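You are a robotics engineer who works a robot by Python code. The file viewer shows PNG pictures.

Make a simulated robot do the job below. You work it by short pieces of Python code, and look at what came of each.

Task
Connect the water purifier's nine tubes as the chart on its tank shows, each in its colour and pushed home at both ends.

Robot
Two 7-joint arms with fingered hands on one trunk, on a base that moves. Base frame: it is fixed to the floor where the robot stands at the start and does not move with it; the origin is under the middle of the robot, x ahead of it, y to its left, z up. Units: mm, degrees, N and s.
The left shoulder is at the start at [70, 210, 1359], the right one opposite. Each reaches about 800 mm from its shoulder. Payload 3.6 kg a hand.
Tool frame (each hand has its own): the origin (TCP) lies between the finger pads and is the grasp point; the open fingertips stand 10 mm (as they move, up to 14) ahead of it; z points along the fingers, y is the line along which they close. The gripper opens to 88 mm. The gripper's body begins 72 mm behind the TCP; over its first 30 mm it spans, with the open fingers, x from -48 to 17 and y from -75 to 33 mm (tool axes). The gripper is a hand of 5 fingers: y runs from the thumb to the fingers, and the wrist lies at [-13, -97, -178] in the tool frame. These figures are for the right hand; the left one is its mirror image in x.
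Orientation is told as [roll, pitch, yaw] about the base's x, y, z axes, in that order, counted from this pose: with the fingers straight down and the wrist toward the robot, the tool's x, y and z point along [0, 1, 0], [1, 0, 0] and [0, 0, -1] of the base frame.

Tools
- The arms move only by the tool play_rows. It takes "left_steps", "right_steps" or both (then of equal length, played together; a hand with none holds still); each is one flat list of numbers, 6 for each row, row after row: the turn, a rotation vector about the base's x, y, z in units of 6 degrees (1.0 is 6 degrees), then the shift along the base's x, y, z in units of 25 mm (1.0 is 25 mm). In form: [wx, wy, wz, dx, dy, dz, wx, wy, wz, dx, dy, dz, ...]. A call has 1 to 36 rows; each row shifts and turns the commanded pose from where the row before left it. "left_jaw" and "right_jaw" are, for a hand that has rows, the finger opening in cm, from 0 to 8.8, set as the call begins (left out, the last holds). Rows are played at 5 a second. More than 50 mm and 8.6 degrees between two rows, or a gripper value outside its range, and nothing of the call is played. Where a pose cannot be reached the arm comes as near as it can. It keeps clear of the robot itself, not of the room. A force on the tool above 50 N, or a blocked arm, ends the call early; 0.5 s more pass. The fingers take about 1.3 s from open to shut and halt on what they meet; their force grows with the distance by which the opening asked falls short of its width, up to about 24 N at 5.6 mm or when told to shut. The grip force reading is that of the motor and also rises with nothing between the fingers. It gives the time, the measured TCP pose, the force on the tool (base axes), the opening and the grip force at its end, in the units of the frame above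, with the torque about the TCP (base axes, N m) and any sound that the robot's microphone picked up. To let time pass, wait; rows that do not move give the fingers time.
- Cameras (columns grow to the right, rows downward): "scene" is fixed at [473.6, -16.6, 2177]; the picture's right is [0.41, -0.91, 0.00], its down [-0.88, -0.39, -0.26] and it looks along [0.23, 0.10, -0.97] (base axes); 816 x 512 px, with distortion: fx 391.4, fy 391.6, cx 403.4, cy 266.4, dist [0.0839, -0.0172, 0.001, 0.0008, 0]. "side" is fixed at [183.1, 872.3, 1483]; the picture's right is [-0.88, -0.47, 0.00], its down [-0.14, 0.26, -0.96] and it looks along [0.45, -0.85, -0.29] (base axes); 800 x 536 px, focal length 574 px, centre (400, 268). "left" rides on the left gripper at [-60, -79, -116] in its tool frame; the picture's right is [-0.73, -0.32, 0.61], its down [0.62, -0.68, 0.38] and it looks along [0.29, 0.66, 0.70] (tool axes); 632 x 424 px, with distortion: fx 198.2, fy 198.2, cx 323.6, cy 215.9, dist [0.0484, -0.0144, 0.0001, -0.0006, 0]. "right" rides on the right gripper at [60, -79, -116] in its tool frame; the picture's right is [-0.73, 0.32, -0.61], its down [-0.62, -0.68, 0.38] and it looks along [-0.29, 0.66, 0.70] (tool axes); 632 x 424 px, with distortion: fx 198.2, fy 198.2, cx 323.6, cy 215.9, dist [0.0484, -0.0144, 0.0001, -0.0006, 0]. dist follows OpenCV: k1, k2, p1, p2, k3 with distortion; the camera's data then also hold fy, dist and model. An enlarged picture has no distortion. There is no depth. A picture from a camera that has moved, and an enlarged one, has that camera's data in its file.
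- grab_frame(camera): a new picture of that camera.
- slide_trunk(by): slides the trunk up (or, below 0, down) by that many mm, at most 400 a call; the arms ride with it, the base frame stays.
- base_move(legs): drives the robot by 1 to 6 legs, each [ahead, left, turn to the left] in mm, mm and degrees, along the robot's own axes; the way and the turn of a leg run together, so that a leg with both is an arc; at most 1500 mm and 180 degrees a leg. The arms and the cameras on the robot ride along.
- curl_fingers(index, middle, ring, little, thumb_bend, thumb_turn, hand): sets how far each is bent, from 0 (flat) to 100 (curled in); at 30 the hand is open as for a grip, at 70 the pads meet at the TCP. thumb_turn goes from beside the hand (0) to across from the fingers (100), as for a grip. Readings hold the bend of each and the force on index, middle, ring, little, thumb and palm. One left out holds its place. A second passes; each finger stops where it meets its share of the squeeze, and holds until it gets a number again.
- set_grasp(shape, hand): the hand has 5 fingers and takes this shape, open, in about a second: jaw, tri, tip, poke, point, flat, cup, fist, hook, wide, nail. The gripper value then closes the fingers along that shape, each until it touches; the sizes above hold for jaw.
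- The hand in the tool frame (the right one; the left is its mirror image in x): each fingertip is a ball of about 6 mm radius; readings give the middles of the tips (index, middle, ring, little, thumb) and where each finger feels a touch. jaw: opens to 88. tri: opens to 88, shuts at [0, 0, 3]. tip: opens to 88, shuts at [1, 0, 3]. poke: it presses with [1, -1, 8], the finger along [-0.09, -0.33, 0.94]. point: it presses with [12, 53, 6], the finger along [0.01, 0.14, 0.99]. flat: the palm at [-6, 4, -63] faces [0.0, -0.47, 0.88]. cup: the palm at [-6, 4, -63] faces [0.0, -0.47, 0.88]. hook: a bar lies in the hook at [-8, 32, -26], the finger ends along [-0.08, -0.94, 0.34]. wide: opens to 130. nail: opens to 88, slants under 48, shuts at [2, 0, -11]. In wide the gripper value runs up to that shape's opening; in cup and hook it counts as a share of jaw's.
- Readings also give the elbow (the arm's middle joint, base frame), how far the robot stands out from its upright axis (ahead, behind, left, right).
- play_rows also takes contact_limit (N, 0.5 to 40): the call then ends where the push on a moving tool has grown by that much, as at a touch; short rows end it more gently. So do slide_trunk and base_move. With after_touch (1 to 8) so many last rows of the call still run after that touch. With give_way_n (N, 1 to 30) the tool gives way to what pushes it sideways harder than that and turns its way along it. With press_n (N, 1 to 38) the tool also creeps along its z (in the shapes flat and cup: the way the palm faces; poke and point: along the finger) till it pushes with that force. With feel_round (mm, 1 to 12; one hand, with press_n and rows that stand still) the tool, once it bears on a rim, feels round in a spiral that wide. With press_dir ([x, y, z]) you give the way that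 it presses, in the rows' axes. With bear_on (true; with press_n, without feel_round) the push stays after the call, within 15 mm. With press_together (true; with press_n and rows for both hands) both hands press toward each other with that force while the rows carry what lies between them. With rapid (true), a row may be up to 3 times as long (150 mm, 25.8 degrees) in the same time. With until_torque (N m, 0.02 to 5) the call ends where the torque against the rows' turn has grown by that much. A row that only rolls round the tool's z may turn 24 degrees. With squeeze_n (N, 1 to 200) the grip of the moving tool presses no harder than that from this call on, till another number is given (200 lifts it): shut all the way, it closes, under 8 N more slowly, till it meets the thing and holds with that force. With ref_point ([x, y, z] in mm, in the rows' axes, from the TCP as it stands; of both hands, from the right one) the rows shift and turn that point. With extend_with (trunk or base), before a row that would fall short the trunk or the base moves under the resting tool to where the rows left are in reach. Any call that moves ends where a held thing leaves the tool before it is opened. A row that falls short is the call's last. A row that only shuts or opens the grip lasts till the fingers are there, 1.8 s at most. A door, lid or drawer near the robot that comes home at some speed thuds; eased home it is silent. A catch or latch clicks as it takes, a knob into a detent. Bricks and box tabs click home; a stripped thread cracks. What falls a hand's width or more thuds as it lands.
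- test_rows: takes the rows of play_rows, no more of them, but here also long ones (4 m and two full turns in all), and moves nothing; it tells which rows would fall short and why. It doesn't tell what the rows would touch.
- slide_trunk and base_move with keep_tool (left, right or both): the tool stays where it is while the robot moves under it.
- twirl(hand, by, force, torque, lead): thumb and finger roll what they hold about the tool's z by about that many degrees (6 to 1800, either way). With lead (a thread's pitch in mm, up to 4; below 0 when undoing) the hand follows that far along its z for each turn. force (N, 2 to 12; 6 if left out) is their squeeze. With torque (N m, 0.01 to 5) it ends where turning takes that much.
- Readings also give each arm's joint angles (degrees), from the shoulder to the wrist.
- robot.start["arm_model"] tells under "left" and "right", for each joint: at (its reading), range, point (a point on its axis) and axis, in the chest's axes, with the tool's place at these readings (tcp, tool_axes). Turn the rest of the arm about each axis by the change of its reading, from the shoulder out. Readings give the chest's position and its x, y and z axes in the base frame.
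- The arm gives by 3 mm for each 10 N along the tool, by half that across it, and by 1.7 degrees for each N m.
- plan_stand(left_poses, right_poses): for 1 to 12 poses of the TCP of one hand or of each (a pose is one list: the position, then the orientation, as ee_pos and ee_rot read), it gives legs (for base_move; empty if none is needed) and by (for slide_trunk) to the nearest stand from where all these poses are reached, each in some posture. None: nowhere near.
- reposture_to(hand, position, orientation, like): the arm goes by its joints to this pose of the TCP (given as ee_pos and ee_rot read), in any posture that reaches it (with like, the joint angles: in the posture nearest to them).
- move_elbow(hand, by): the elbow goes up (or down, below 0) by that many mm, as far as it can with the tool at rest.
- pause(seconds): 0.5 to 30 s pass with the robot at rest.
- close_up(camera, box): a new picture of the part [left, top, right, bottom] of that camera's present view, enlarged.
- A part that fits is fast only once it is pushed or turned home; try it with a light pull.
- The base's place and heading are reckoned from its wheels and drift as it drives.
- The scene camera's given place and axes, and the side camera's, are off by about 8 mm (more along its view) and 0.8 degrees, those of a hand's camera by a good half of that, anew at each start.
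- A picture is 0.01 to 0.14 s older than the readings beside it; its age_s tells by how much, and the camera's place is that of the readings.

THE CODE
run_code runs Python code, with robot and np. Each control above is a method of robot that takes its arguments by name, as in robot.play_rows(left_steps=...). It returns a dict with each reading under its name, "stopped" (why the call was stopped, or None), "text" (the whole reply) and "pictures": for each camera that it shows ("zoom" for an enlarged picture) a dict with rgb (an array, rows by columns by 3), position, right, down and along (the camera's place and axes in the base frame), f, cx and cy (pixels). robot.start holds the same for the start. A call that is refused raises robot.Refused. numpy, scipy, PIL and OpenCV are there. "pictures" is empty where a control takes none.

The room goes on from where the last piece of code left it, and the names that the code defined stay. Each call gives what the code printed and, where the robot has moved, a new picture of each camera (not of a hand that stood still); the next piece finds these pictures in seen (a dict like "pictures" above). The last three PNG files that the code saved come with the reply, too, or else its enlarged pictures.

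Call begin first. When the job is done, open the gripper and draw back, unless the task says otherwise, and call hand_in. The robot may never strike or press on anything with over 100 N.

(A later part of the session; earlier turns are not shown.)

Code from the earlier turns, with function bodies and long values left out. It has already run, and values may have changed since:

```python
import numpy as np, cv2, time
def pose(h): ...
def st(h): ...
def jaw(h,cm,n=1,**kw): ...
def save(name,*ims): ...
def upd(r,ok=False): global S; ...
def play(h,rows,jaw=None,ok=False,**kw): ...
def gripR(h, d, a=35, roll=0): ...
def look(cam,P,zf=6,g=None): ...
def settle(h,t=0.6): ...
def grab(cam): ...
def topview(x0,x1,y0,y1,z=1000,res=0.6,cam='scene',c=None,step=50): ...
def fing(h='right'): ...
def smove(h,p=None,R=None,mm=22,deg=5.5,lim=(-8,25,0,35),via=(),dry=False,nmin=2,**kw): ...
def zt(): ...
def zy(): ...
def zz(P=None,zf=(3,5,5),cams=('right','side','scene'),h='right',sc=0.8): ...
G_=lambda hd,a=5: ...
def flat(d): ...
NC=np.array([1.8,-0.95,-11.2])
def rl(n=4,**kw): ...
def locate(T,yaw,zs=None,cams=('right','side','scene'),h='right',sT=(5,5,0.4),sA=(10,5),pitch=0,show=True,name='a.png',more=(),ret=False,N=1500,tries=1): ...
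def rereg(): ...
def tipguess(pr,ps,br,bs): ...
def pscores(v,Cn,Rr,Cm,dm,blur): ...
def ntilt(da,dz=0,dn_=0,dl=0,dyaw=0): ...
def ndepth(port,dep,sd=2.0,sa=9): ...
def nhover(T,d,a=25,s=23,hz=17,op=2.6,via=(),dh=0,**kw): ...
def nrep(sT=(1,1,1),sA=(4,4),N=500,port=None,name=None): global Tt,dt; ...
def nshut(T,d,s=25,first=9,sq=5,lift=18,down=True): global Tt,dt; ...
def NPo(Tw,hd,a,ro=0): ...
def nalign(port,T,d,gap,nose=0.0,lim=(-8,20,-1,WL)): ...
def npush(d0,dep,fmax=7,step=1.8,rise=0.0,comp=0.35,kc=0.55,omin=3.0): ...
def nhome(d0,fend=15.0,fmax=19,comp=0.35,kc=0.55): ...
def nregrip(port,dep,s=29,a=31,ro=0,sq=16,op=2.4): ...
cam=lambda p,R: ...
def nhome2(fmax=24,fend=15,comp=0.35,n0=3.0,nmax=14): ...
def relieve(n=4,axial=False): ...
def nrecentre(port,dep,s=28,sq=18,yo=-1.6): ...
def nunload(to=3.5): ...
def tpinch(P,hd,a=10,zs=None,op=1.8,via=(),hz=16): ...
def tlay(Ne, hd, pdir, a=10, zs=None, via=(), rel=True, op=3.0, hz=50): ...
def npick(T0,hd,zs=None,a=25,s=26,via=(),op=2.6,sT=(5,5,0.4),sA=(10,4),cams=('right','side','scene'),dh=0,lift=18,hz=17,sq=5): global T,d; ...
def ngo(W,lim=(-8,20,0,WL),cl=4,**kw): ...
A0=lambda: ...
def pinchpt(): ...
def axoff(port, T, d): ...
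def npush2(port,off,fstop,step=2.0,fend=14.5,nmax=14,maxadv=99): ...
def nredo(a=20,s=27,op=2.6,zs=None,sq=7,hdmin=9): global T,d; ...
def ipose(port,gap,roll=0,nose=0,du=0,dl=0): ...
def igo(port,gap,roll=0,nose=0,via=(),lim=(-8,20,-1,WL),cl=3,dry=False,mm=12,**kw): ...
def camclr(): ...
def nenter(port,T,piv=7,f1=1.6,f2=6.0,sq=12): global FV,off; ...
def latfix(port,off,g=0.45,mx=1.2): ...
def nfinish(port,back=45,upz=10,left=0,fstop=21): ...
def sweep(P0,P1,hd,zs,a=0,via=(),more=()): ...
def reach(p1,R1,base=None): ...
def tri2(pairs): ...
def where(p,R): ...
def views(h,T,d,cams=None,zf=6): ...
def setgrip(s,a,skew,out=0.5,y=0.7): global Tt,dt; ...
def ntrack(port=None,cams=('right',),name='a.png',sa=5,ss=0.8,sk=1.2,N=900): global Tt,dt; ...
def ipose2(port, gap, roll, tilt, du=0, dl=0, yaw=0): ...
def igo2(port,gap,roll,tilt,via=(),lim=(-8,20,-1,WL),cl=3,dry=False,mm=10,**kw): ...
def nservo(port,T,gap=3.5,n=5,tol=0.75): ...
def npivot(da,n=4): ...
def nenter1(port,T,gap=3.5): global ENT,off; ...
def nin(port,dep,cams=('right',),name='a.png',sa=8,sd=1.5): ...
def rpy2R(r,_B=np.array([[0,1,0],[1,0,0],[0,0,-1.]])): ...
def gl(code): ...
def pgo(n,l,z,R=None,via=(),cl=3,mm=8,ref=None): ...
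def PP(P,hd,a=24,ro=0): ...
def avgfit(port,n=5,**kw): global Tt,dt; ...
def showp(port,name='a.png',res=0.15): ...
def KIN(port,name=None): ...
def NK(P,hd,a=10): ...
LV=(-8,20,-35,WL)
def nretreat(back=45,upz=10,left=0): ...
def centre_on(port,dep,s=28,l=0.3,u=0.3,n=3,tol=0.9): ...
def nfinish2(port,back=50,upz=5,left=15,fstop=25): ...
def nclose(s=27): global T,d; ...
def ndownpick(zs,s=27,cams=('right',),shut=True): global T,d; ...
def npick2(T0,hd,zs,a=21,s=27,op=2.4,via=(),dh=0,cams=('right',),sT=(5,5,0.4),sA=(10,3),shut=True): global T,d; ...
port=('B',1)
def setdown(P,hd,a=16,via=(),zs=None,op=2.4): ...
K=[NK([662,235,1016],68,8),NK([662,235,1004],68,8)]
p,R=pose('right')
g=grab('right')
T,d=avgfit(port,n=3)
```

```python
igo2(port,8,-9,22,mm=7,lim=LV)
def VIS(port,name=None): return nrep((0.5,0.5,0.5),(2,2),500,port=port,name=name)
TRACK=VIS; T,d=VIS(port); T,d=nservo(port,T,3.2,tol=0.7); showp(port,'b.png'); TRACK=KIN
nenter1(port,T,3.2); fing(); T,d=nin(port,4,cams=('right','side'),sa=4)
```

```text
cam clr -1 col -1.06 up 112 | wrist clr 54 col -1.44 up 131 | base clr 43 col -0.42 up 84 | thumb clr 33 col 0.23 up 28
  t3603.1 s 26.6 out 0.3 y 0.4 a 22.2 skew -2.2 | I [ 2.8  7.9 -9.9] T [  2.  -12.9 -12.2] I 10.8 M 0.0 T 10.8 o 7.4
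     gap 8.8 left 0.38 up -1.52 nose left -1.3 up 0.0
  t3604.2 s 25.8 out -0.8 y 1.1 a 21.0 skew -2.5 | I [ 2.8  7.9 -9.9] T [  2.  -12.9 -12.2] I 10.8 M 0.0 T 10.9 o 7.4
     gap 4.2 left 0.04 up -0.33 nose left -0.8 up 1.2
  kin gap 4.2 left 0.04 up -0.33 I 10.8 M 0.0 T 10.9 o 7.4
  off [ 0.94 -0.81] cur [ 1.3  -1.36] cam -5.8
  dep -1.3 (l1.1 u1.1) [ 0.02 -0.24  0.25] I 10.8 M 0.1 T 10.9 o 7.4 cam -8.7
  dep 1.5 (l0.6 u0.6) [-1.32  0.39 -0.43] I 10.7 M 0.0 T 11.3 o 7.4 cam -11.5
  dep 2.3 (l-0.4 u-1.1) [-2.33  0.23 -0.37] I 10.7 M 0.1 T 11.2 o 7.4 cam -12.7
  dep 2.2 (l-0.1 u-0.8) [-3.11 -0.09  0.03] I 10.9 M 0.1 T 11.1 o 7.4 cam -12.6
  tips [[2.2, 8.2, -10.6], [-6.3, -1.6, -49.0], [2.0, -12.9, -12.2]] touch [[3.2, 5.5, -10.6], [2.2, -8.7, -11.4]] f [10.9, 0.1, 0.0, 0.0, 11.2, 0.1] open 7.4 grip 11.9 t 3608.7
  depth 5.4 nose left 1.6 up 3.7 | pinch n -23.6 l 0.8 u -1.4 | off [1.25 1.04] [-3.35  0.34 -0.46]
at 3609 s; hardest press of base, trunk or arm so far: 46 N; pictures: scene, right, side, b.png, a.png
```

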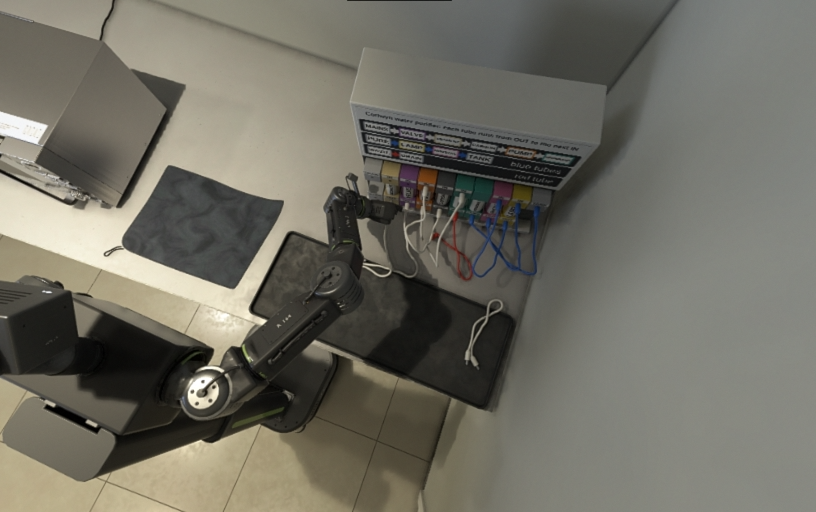

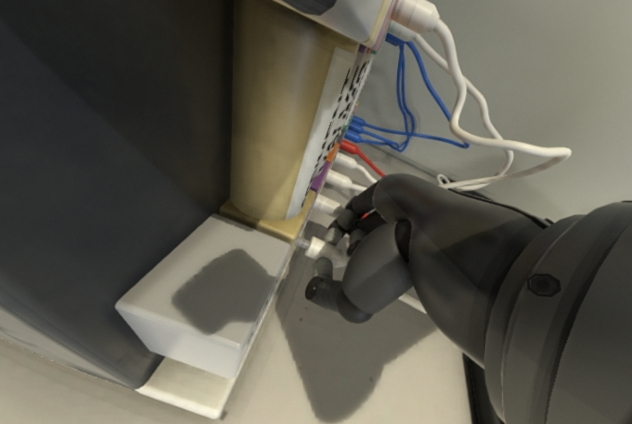

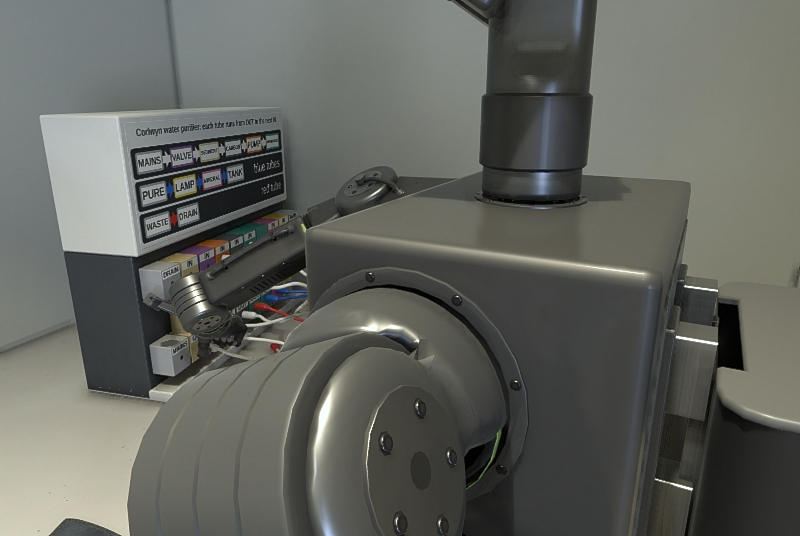

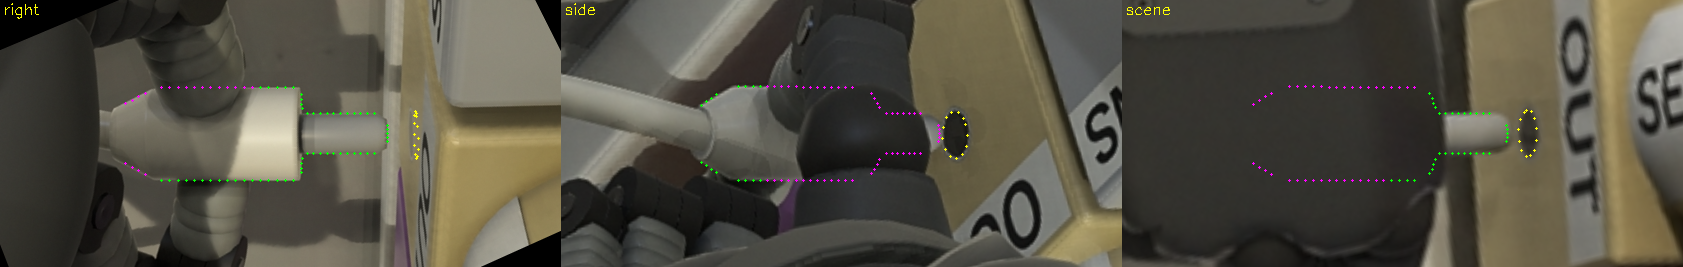

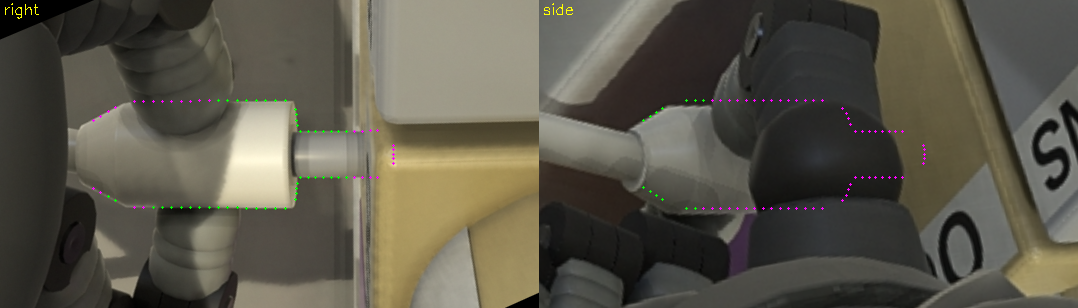

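```python
off=np.array([1.0,-0.5]); print(npush2(port,off,6.0,step=1.6,maxadv=5)); play('right',[[0]*6]*3,0,squeeze_n=21); fing()
print(npush2(port,off,11.0,step=1.8,maxadv=4)); T,d=nin(port,7,cams=('right','side'),sa=3); fing()
```

```text
c1.6 n-19.7 (l-0.4 u1.1) Fn -4.1 Fl 0.6 Fu -0.2 I 10.5 M 0.0 T 11.6 o 7.5
c3.2 n-19.9 (l0.1 u-0.5) Fn -4.1 Fl 1.0 Fu -0.8 I 10.7 M 0.0 T 11.8 o 7.6
c4.8 n-19.3 (l-1.0 u0.2) Fn -6.0 Fl 0.9 Fu -0.6 I 10.7 M 0.0 T 11.8 o 7.6
force [10.7, 0.0, 0.1, 0.1, 11.8, 0.1]
force
  tips [[2.2, 8.2, -10.6], [-6.3, -1.6, -49.0], [1.2, -12.1, -11.5]] touch [[2.7, 5.6, -10.7], [1.8, -9.3, -12.5]] f [19.0, 0.0, 0.0, 0.1, 20.0, 0.0] open 7.1 grip 20.6 t 3612.3
c1.8 n-18.9 (l-1.2 u-1.0) Fn -7.5 Fl 0.5 Fu -0.4 I 19.2 M 0.0 T 19.9 o 7.0
c3.6 n-17.4 (l0.4 u0.7) Fn -9.6 Fl 0.1 Fu -0.5 I 19.2 M 0.1 T 19.9 o 7.0
c5.4 n-17.5 (l0.1 u0.8) Fn -11.6 Fl 0.2 Fu -0.4 I 19.4 M 0.0 T 20.0 o 7.0
force [19.4, 0.0, 0.1, 0.0, 20.0, 0.0]
force
  depth 9.2 nose left -0.5 up -3.1 | pinch n -17.5 l 1.1 u 0.3 | off [ 0.81 -0.29] [-11.56   0.18  -0.44]
  tips [[2.2, 8.2, -10.6], [-6.3, -1.6, -49.0], [0.6, -11.8, -12.4]] touch [[3.4, 5.4, -11.1], [1.4, -8.6, -11.8]] f [19.4, 0.0, 0.1, 0.0, 20.0, 0.0] open 7.0 grip 20.8 t 3615.0
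at 3615 s; hardest press of base, trunk or arm so far: 46 N; pictures: scene, right, side, a.png
```

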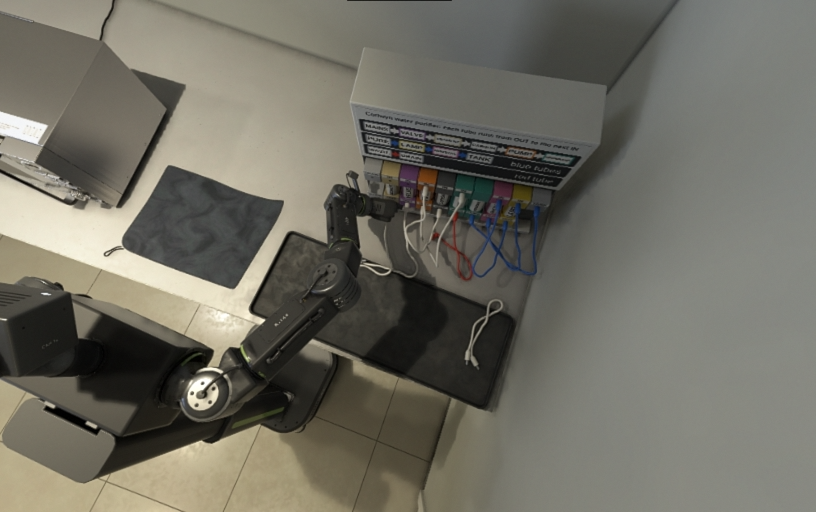

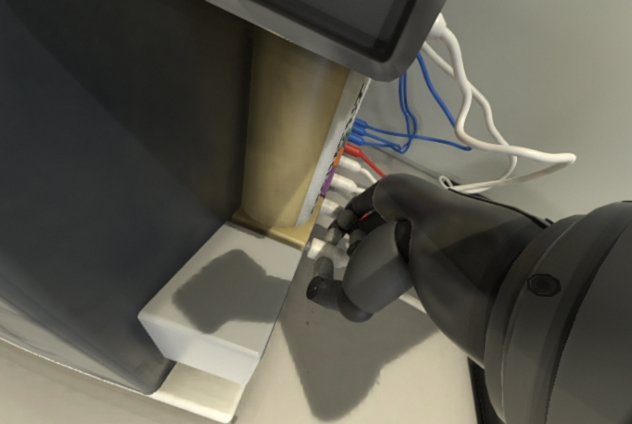

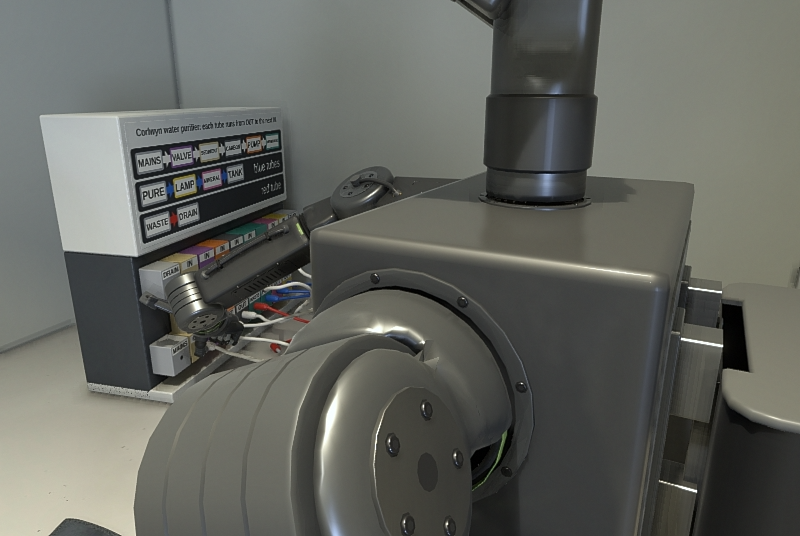

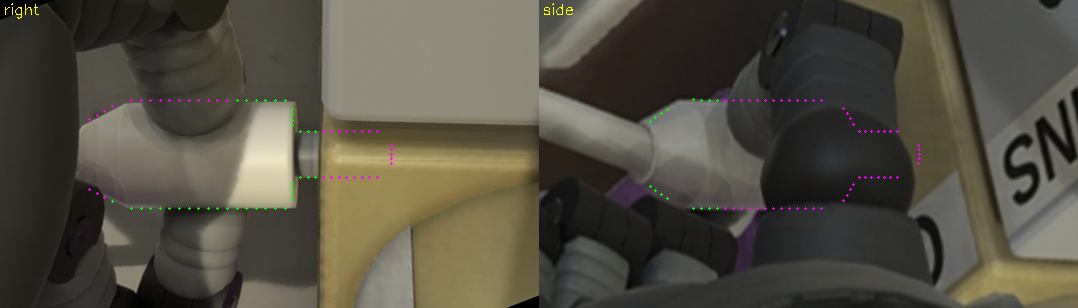

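```python
print(nfinish2(port,back=50,upz=5,left=15))
```

```text
>> heard: snap
c2.0 n-12.4 (l0.3 u0.7) Fn -9.9 Fl -0.0 Fu -0.6 I 18.7 M 0.0 T 19.6 o 7.1 SNAP
c4.0 n-12.4 (l-0.4 u0.3) Fn -12.2 Fl 0.6 Fu -0.4 I 19.0 M 0.0 T 19.7 o 7.6
c6.0 n-11.8 (l-0.2 u0.3) Fn -15.2 Fl -0.0 Fu -0.6 I 19.7 M 0.0 T 19.6 o 7.7
home [19.7, 0.0, 0.0, 0.1, 19.6, 0.0]
  unloaded [-1.82 -1.13  2.22]
  tips [[3.0, 16.5, -11.0], [-6.7, -4.1, -39.7], [2.0, -16.9, -12.0]] touch [[-7.1, 0.1, -20.2]] f [0.1, 0.4, 0.0, 0.1, 0.0, 0.1] open 19.5 grip 0.1 t 3621.9
reloc [('T1', 0.94), ('B0', 0.92)] change [ 0.21 -0.29 -0.17  0.04] rms 0.08
fit T [ 925.06  200.38 1059.75] d [0.98 0.19 0.01] yaw 10.9 pitch 0.7 ['right 42/42/75', 'side 34/37/69', 'scene 37/39/71']
('B', 1) depth 12.80
home
at 3627 s; hardest press of base, trunk or arm so far: 46 N; pictures: scene, right, side, b.png, a.png
```

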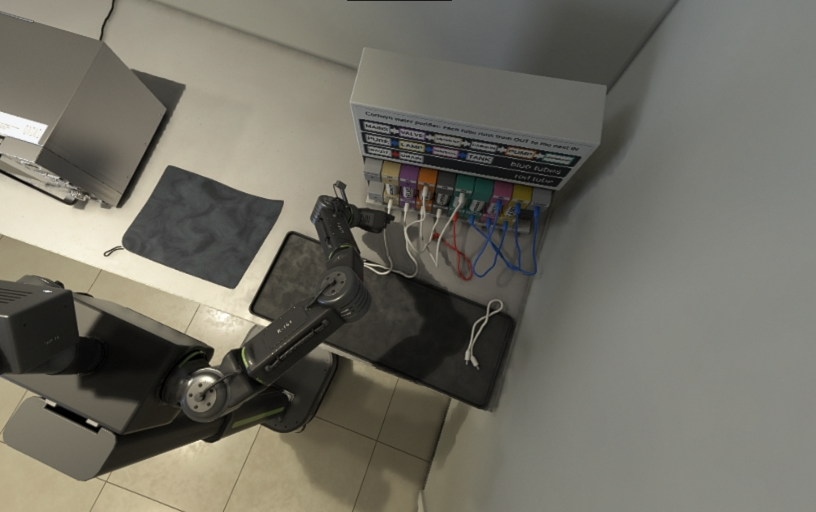

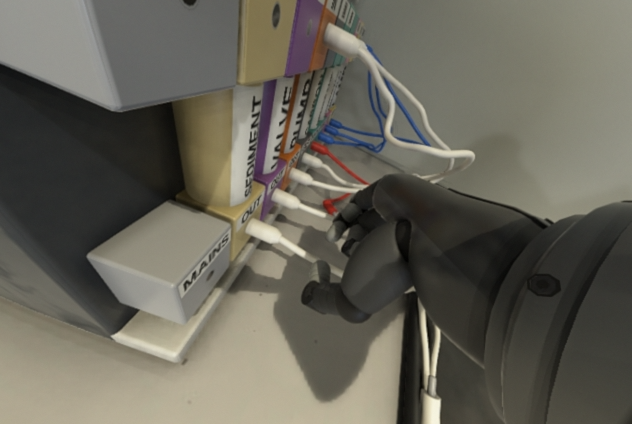

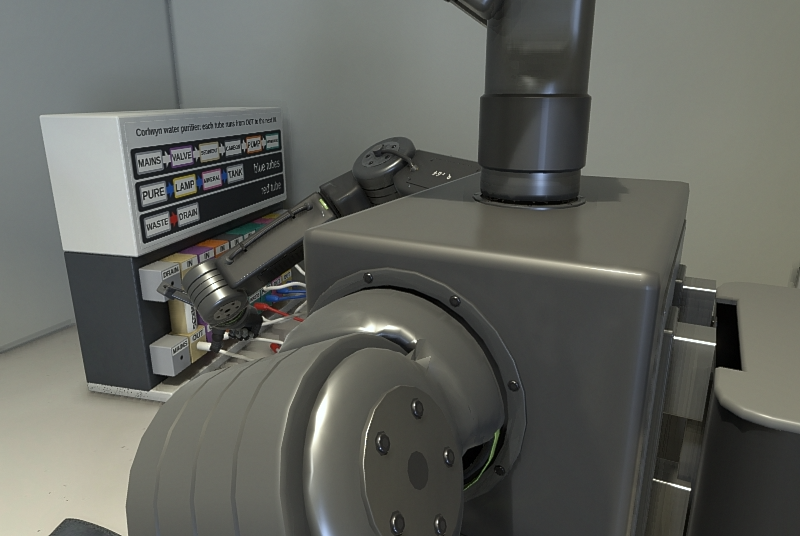

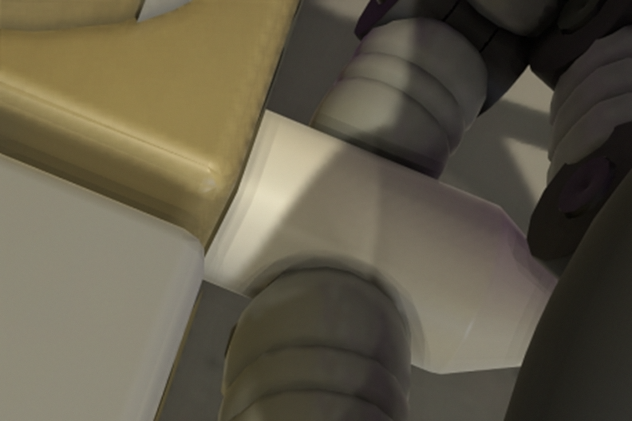

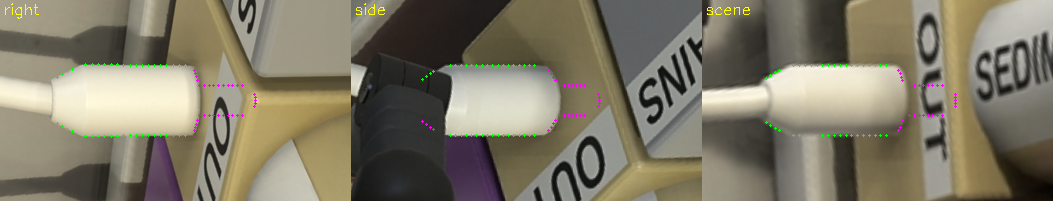

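```python
p,R=pose('right'); smove('right',[690,-50,1200],G_(65,10),mm=22,contact_limit=4,lim=LV,via=[(p+[-25,20,40],R),([740,200,1180],G_(45,12))]); settle('right',0.5)
save('a.png',topview(450,930,-20,420,z=1000,res=0.55,step=50)); save('b.png',look('right',[720,220,1000],2.5))
```

```text
at 3644 s; hardest press of base, trunk or arm so far: 46 N; pictures: scene, right, side, a.png, b.png
```

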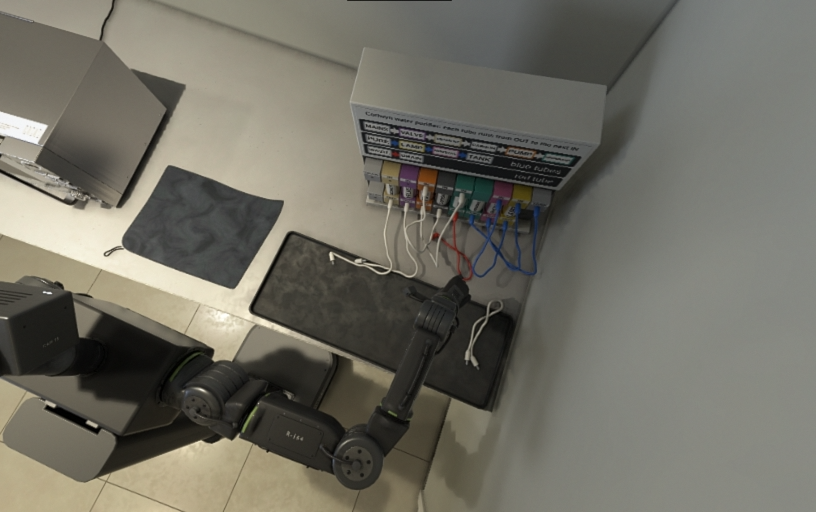

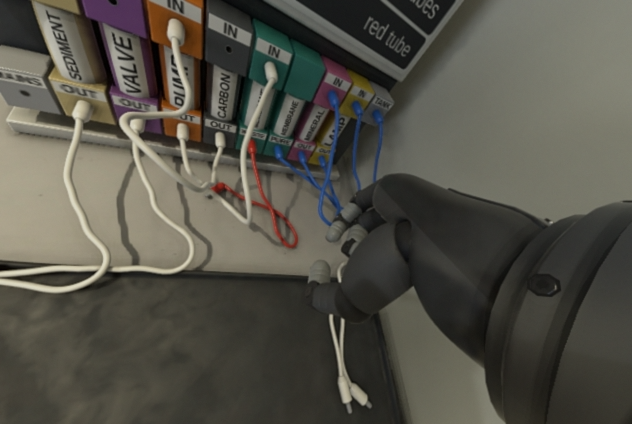

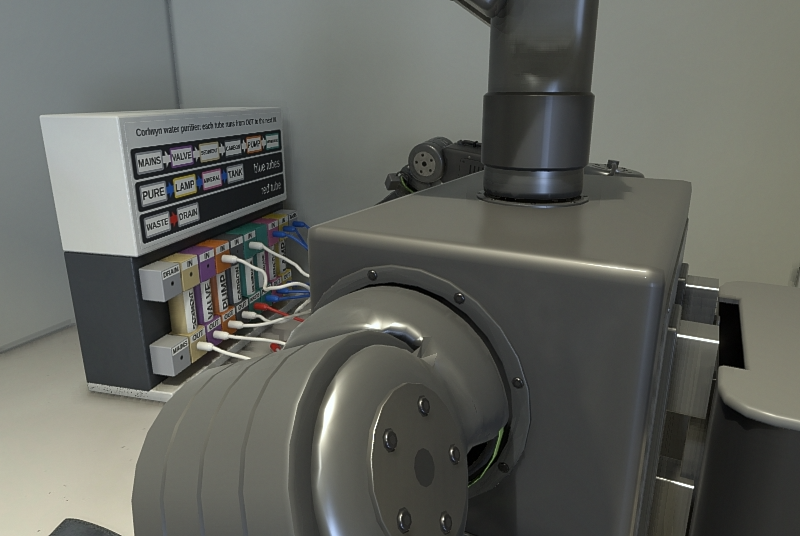

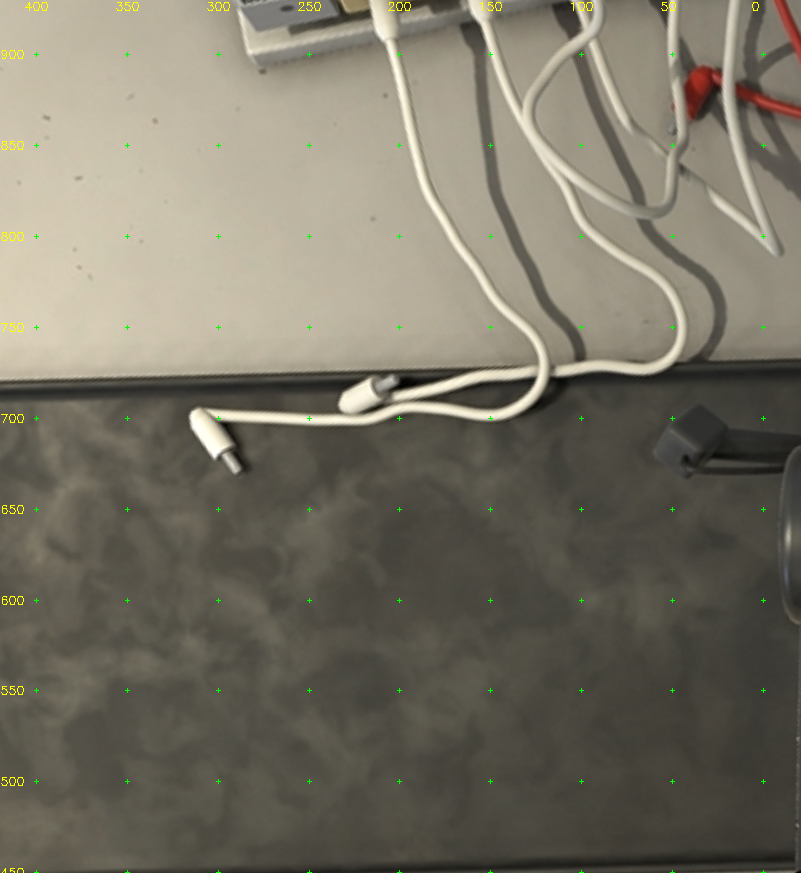

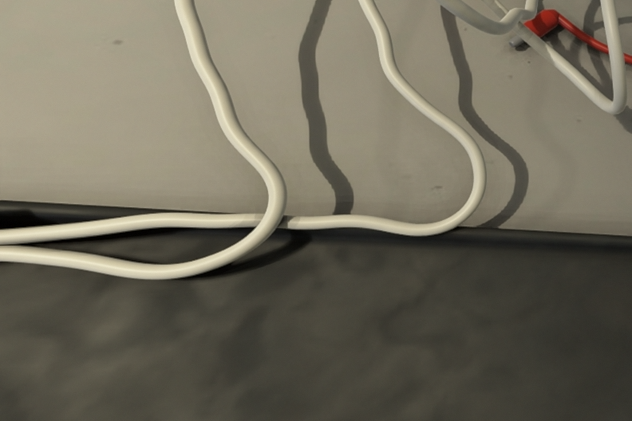

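```python
smove('right',[660,120,1075],G_(90,15),mm=22,contact_limit=4,lim=LV,via=[([670,40,1150],G_(80,12))]); settle('right',0.5); rl(srch=9)
g=look('right',[710,220,1005],1.7); sc=look('scene',[710,220,1005],6)
ims=[]
for z in (997,1010):
    ims.append(np.hstack([topview(660,790,90,340,z=z,res=0.35,c=g,cam='right',step=25),topview(660,790,90,340,z=z,res=0.35,c=sc,step=25)]))
save('a.png',np.vstack(ims)); print(g['position'])
```

```text
reloc [('T2', 0.95), ('T4', 0.75), ('B0', 0.99)] change [-0.34  1.01 -0.24 -0.01] rms 0.04
[ 583.07  150.32 1203.88]
at 3654 s; hardest press of base, trunk or arm so far: 46 N; pictures: scene, right, side, a.png
```

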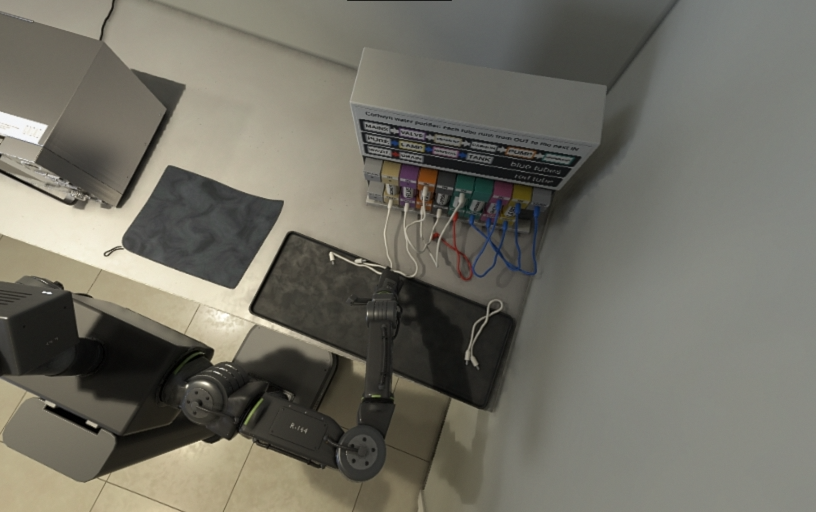

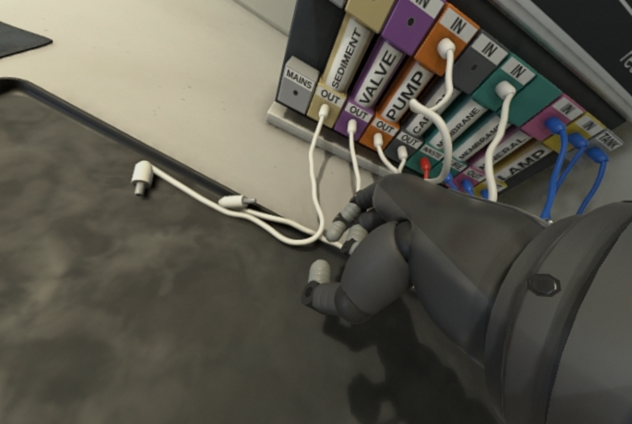

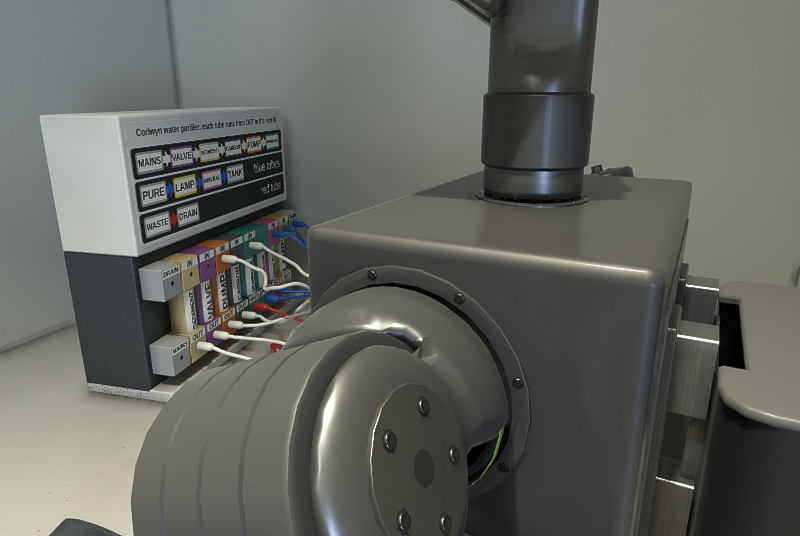

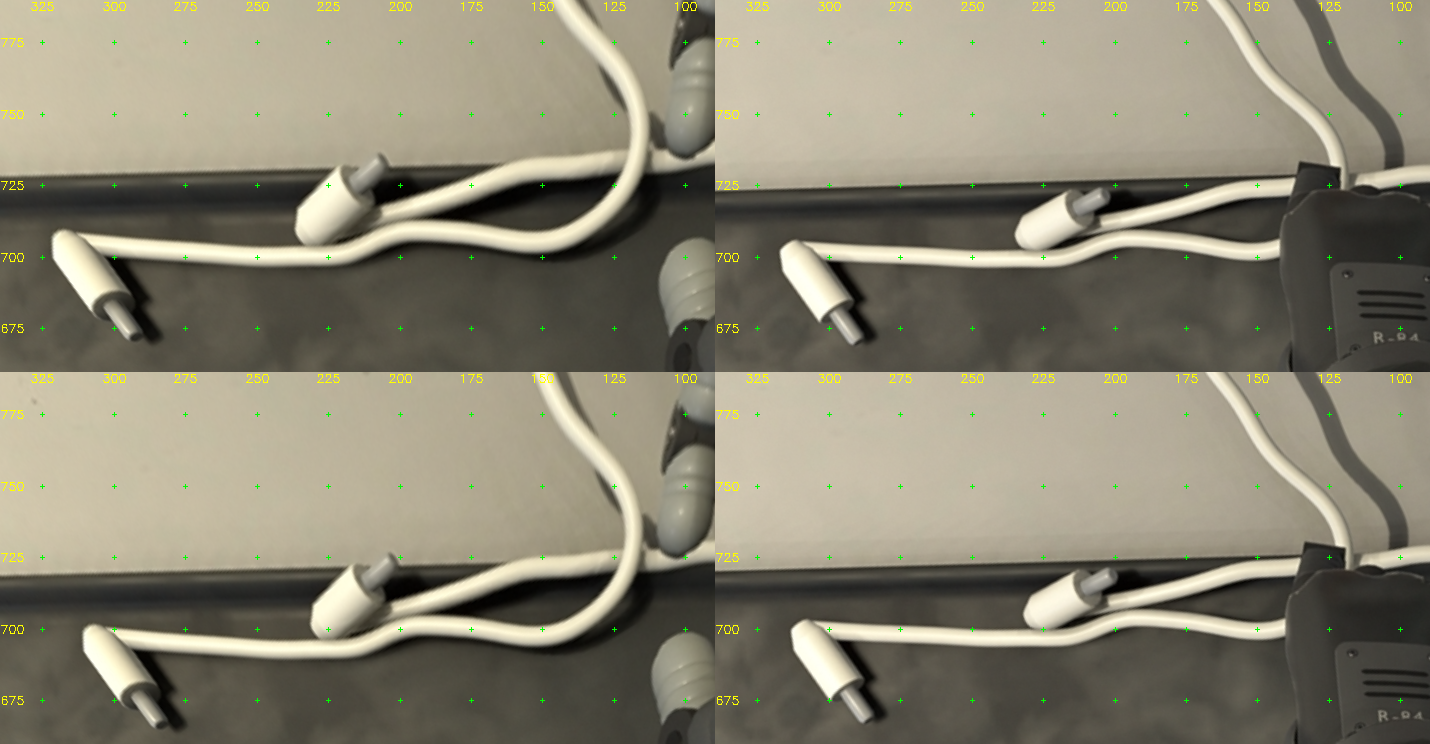

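```python
sweep([686,277],[670,311],60,zy(),more=[[680,288],[673,298]])
p,R=pose('right'); smove('right',[680,200,1085],G_(100,15),mm=20,contact_limit=4); upd(robot.set_grasp(shape='nail',hand='right')); jaw('right',2.4,3)
g=look('right',[690,300,1000],2.5); save('a.png',topview(630,760,220,380,z=1000,res=0.3,c=g,cam='right',step=25))
```

```text
>> stopped in row 8 (right hand): the force on the tool changed by as much as was asked; the commanded pose now lies on the row's line, as far along as the tool got
  tip height 5.3 [684.72 275.41 999.7 ]
at 3681 s; hardest press of base, trunk or arm so far: 46 N; pictures: scene, right, side, a.png
```

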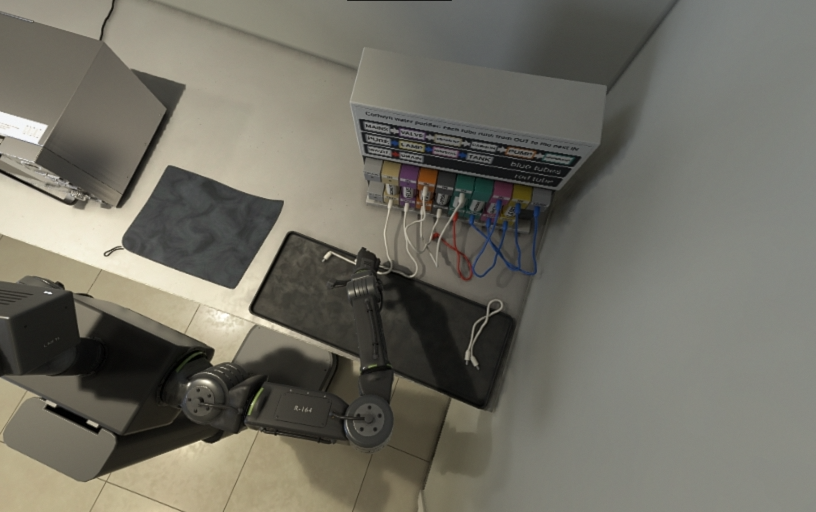

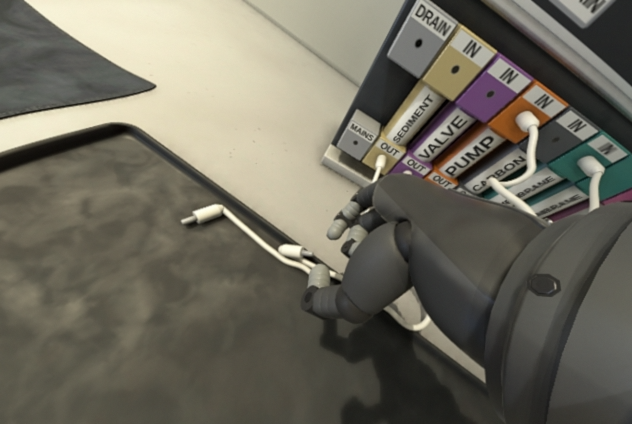

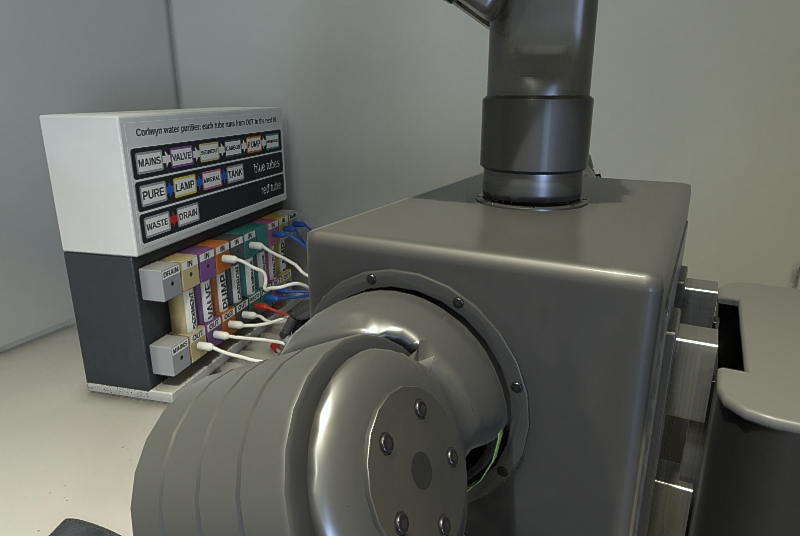

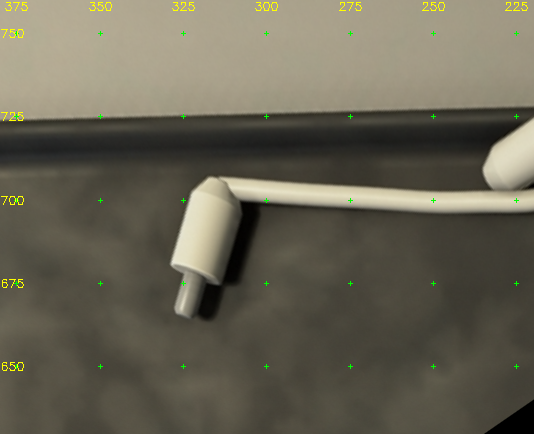

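```python
T,d=locate([665,325,zy()+7],166,zy(),cams=('right',),sT=(3,3,0.4),sA=(5,2),name=None)
R=gripR('right',flat(d),15,0); p=T-d*27-R@NC; print(reach(p,R)); st('right')
CAMS=('right','scene'); npick2(T,166,zy(),a=15,s=26.5,op=2.2,sT=(3,3,0.4),sA=(6,3),via=[(np.array([685,280,1075.]),G_(135,15))])
```

```text
fit T [ 664.67  323.59 1002.13] d [-0.96  0.27  0.02] yaw 164.4 pitch 1.2 ['right 72/75/77']
mg 33 q [81, 49, -111, 87, 131, -47, -58] E [500, 72, 1296]
right t 3680.9 p [678.8, 199.0, 1086.5] rot [15.1, 0.3, 10.0] F [0.2, 0.1, -1.0] M [-0.01, 0.0, -0.01] open 24.1 grip 0.1 
   q [106.5, 82.3, -124.6, 117.8, 76.7, -33.9, 34.0] elbow [348.2, -10.8, 1343.1]
  off target by 3.4 mm 0.1 deg [ 0.42  0.72 -3.34]
fit T [ 664.51  324.98 1001.27] d [-0.96  0.29 -0.02] yaw 163.3 pitch -1.1 ['right 60/60/77']
fit T [ 664.44  325.21 1001.39] d [-0.96  0.28 -0.01] yaw 163.6 pitch -0.6 ['right 60/60/77']
  >> stopped in row 8 (right hand): the force on the tool changed by as much as was asked; the commanded pose now lies on the row's line, as far along as the tool got
NC [-0.23 -0.38  1.34] [0.0, 0.0, 0.5, 0.0, 0.1, 0.0] [[-23.6, 17.3, -22.5]]
fit T [ 665.4   325.44 1001.34] d [-0.96  0.29 -0.01] yaw 163.1 pitch -0.8 ['right 63/63/77']
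s 25.558478090424792 side -0.7280856552639374
  NC-C [-1.61 -0.27  1.27] touch [[-23.6, 17.3, -22.5]] [0.0, 0.0, 0.5, 0.0, 0.1, 0.0]
  tips [[2.8, 8.7, -9.9], [-7.0, -2.7, -48.6], [1.9, -13.2, -12.1]] touch [[3.4, 4.8, -10.6], [-25.3, 12.2, -25.6], [2.1, -8.8, -10.8]] f [6.6, 0.1, 2.5, 0.0, 6.8, 0.0] open 8.0 grip 8.4 t 3694.6
  t3694.6 s 25.5 out -4.0 y -2.2 a 12.2 skew -6.2 | I [ 2.8  8.7 -9.9] T [  1.9 -13.2 -12.1] I 6.6 M 0.1 T 6.8 o 8.0
  tips [[2.8, 8.7, -9.9], [-7.0, -2.7, -48.6], [1.9, -13.2, -12.1]] touch [[3.9, 5.2, -11.1], [-26.5, 10.8, -28.1], [2.6, -8.7, -11.5]] f [11.0, 0.0, 3.7, 0.0, 10.5, 0.0] open 7.5 grip 12.0 t 3695.4
  tips [[2.8, 8.7, -9.9], [-7.0, -2.7, -48.6], [1.9, -13.2, -12.1]] touch [[2.8, 4.9, -11.9], [2.2, -8.7, -11.4]] f [10.7, 0.1, 0.0, 0.0, 10.7, 0.1] open 7.7 grip 12.0 t 3696.5
  t3696.5 s 24.4 out -0.9 y -0.5 a 10.6 skew -3.7 | I [ 2.8  8.7 -9.9] T [  1.9 -13.2 -12.1] I 10.7 M 0.1 T 10.7 o 7.7
at 3697 s; hardest press of base, trunk or arm so far: 46 N; pictures: scene, right, side, b.png, a.png
```

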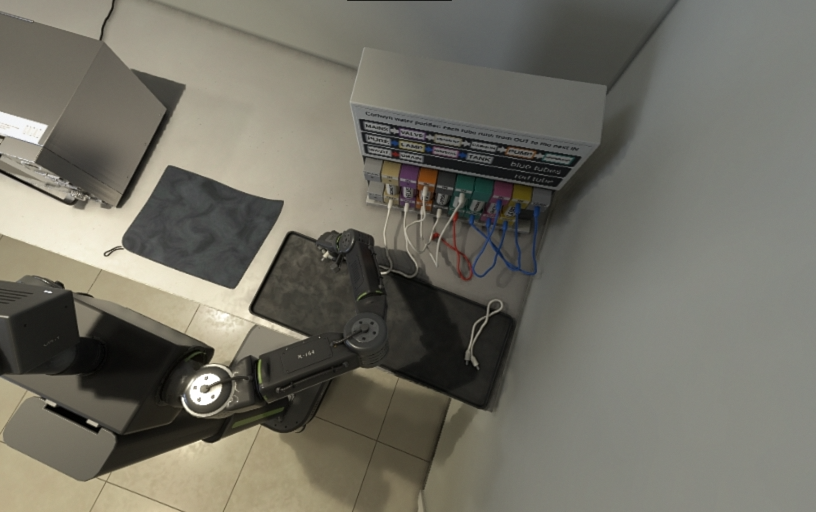

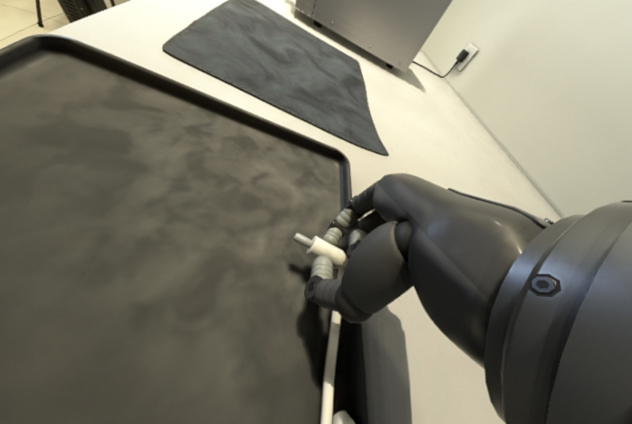

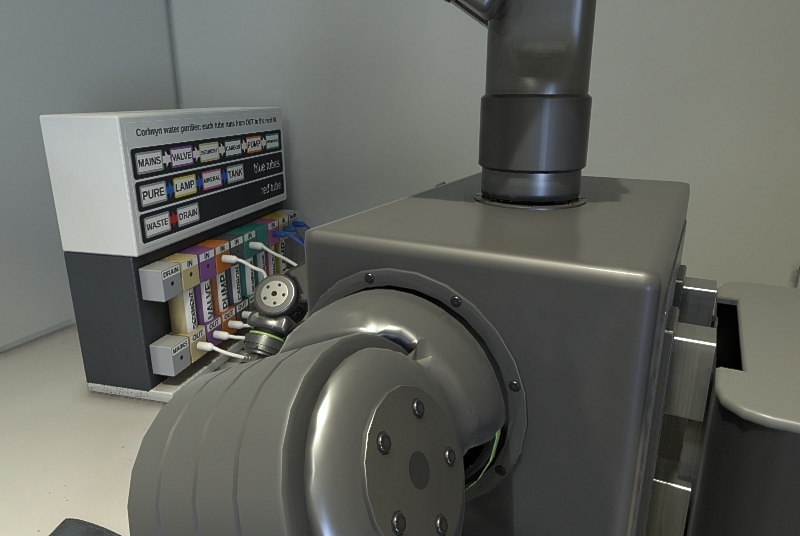

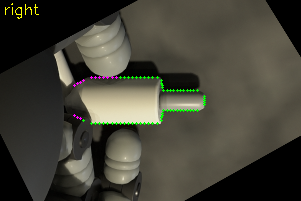

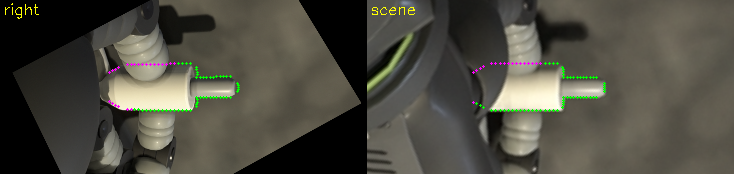

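```python
port=('T',4); setgrip(24.5,11,-4,out=0.5,y=1)
K=[PP([700,312,1050],135,15),PP([725,285,1095],90,17),PP([752,230,1150],45,19),PP([770,170,1195],25,20)]
smove('right',*K[-1],via=K[:-1],mm=14,deg=5,contact_limit=3); settle('right',0.5); fing(); rl(srch=9)
CAMS=('right','side','scene'); T,d=nrep((1,1,1),(7,4),2000,name='a.png'); save('b.png',*zz([790,160,1120],zf=(1.5,3.5,4),sc=0.95))
```

```text
tips [[4.0, 7.9, -10.6], [-7.0, -2.7, -48.6], [3.7, -12.9, -12.2]] touch [[3.7, 5.6, -9.6], [3.4, -9.5, -11.6]] f [11.6, 0.0, 0.1, 0.0, 11.5, 0.0] open 7.1 grip 12.0 t 3708.3
reloc [('T0', 0.97), ('T1', 0.97), ('T2', 0.96), ('B0', 0.99)] change [ 0.   -0.08  0.59 -0.07] rms 0.08
  t3708.3 s 25.2 out 0.4 y 0.5 a 8.5 skew -2.8 | I [  4.    7.9 -10.6] T [  3.7 -12.9 -12.2] I 11.6 M 0.0 T 11.5 o 7.1
at 3708 s; hardest press of base, trunk or arm so far: 46 N; pictures: scene, right, side, a.png, b.png
```

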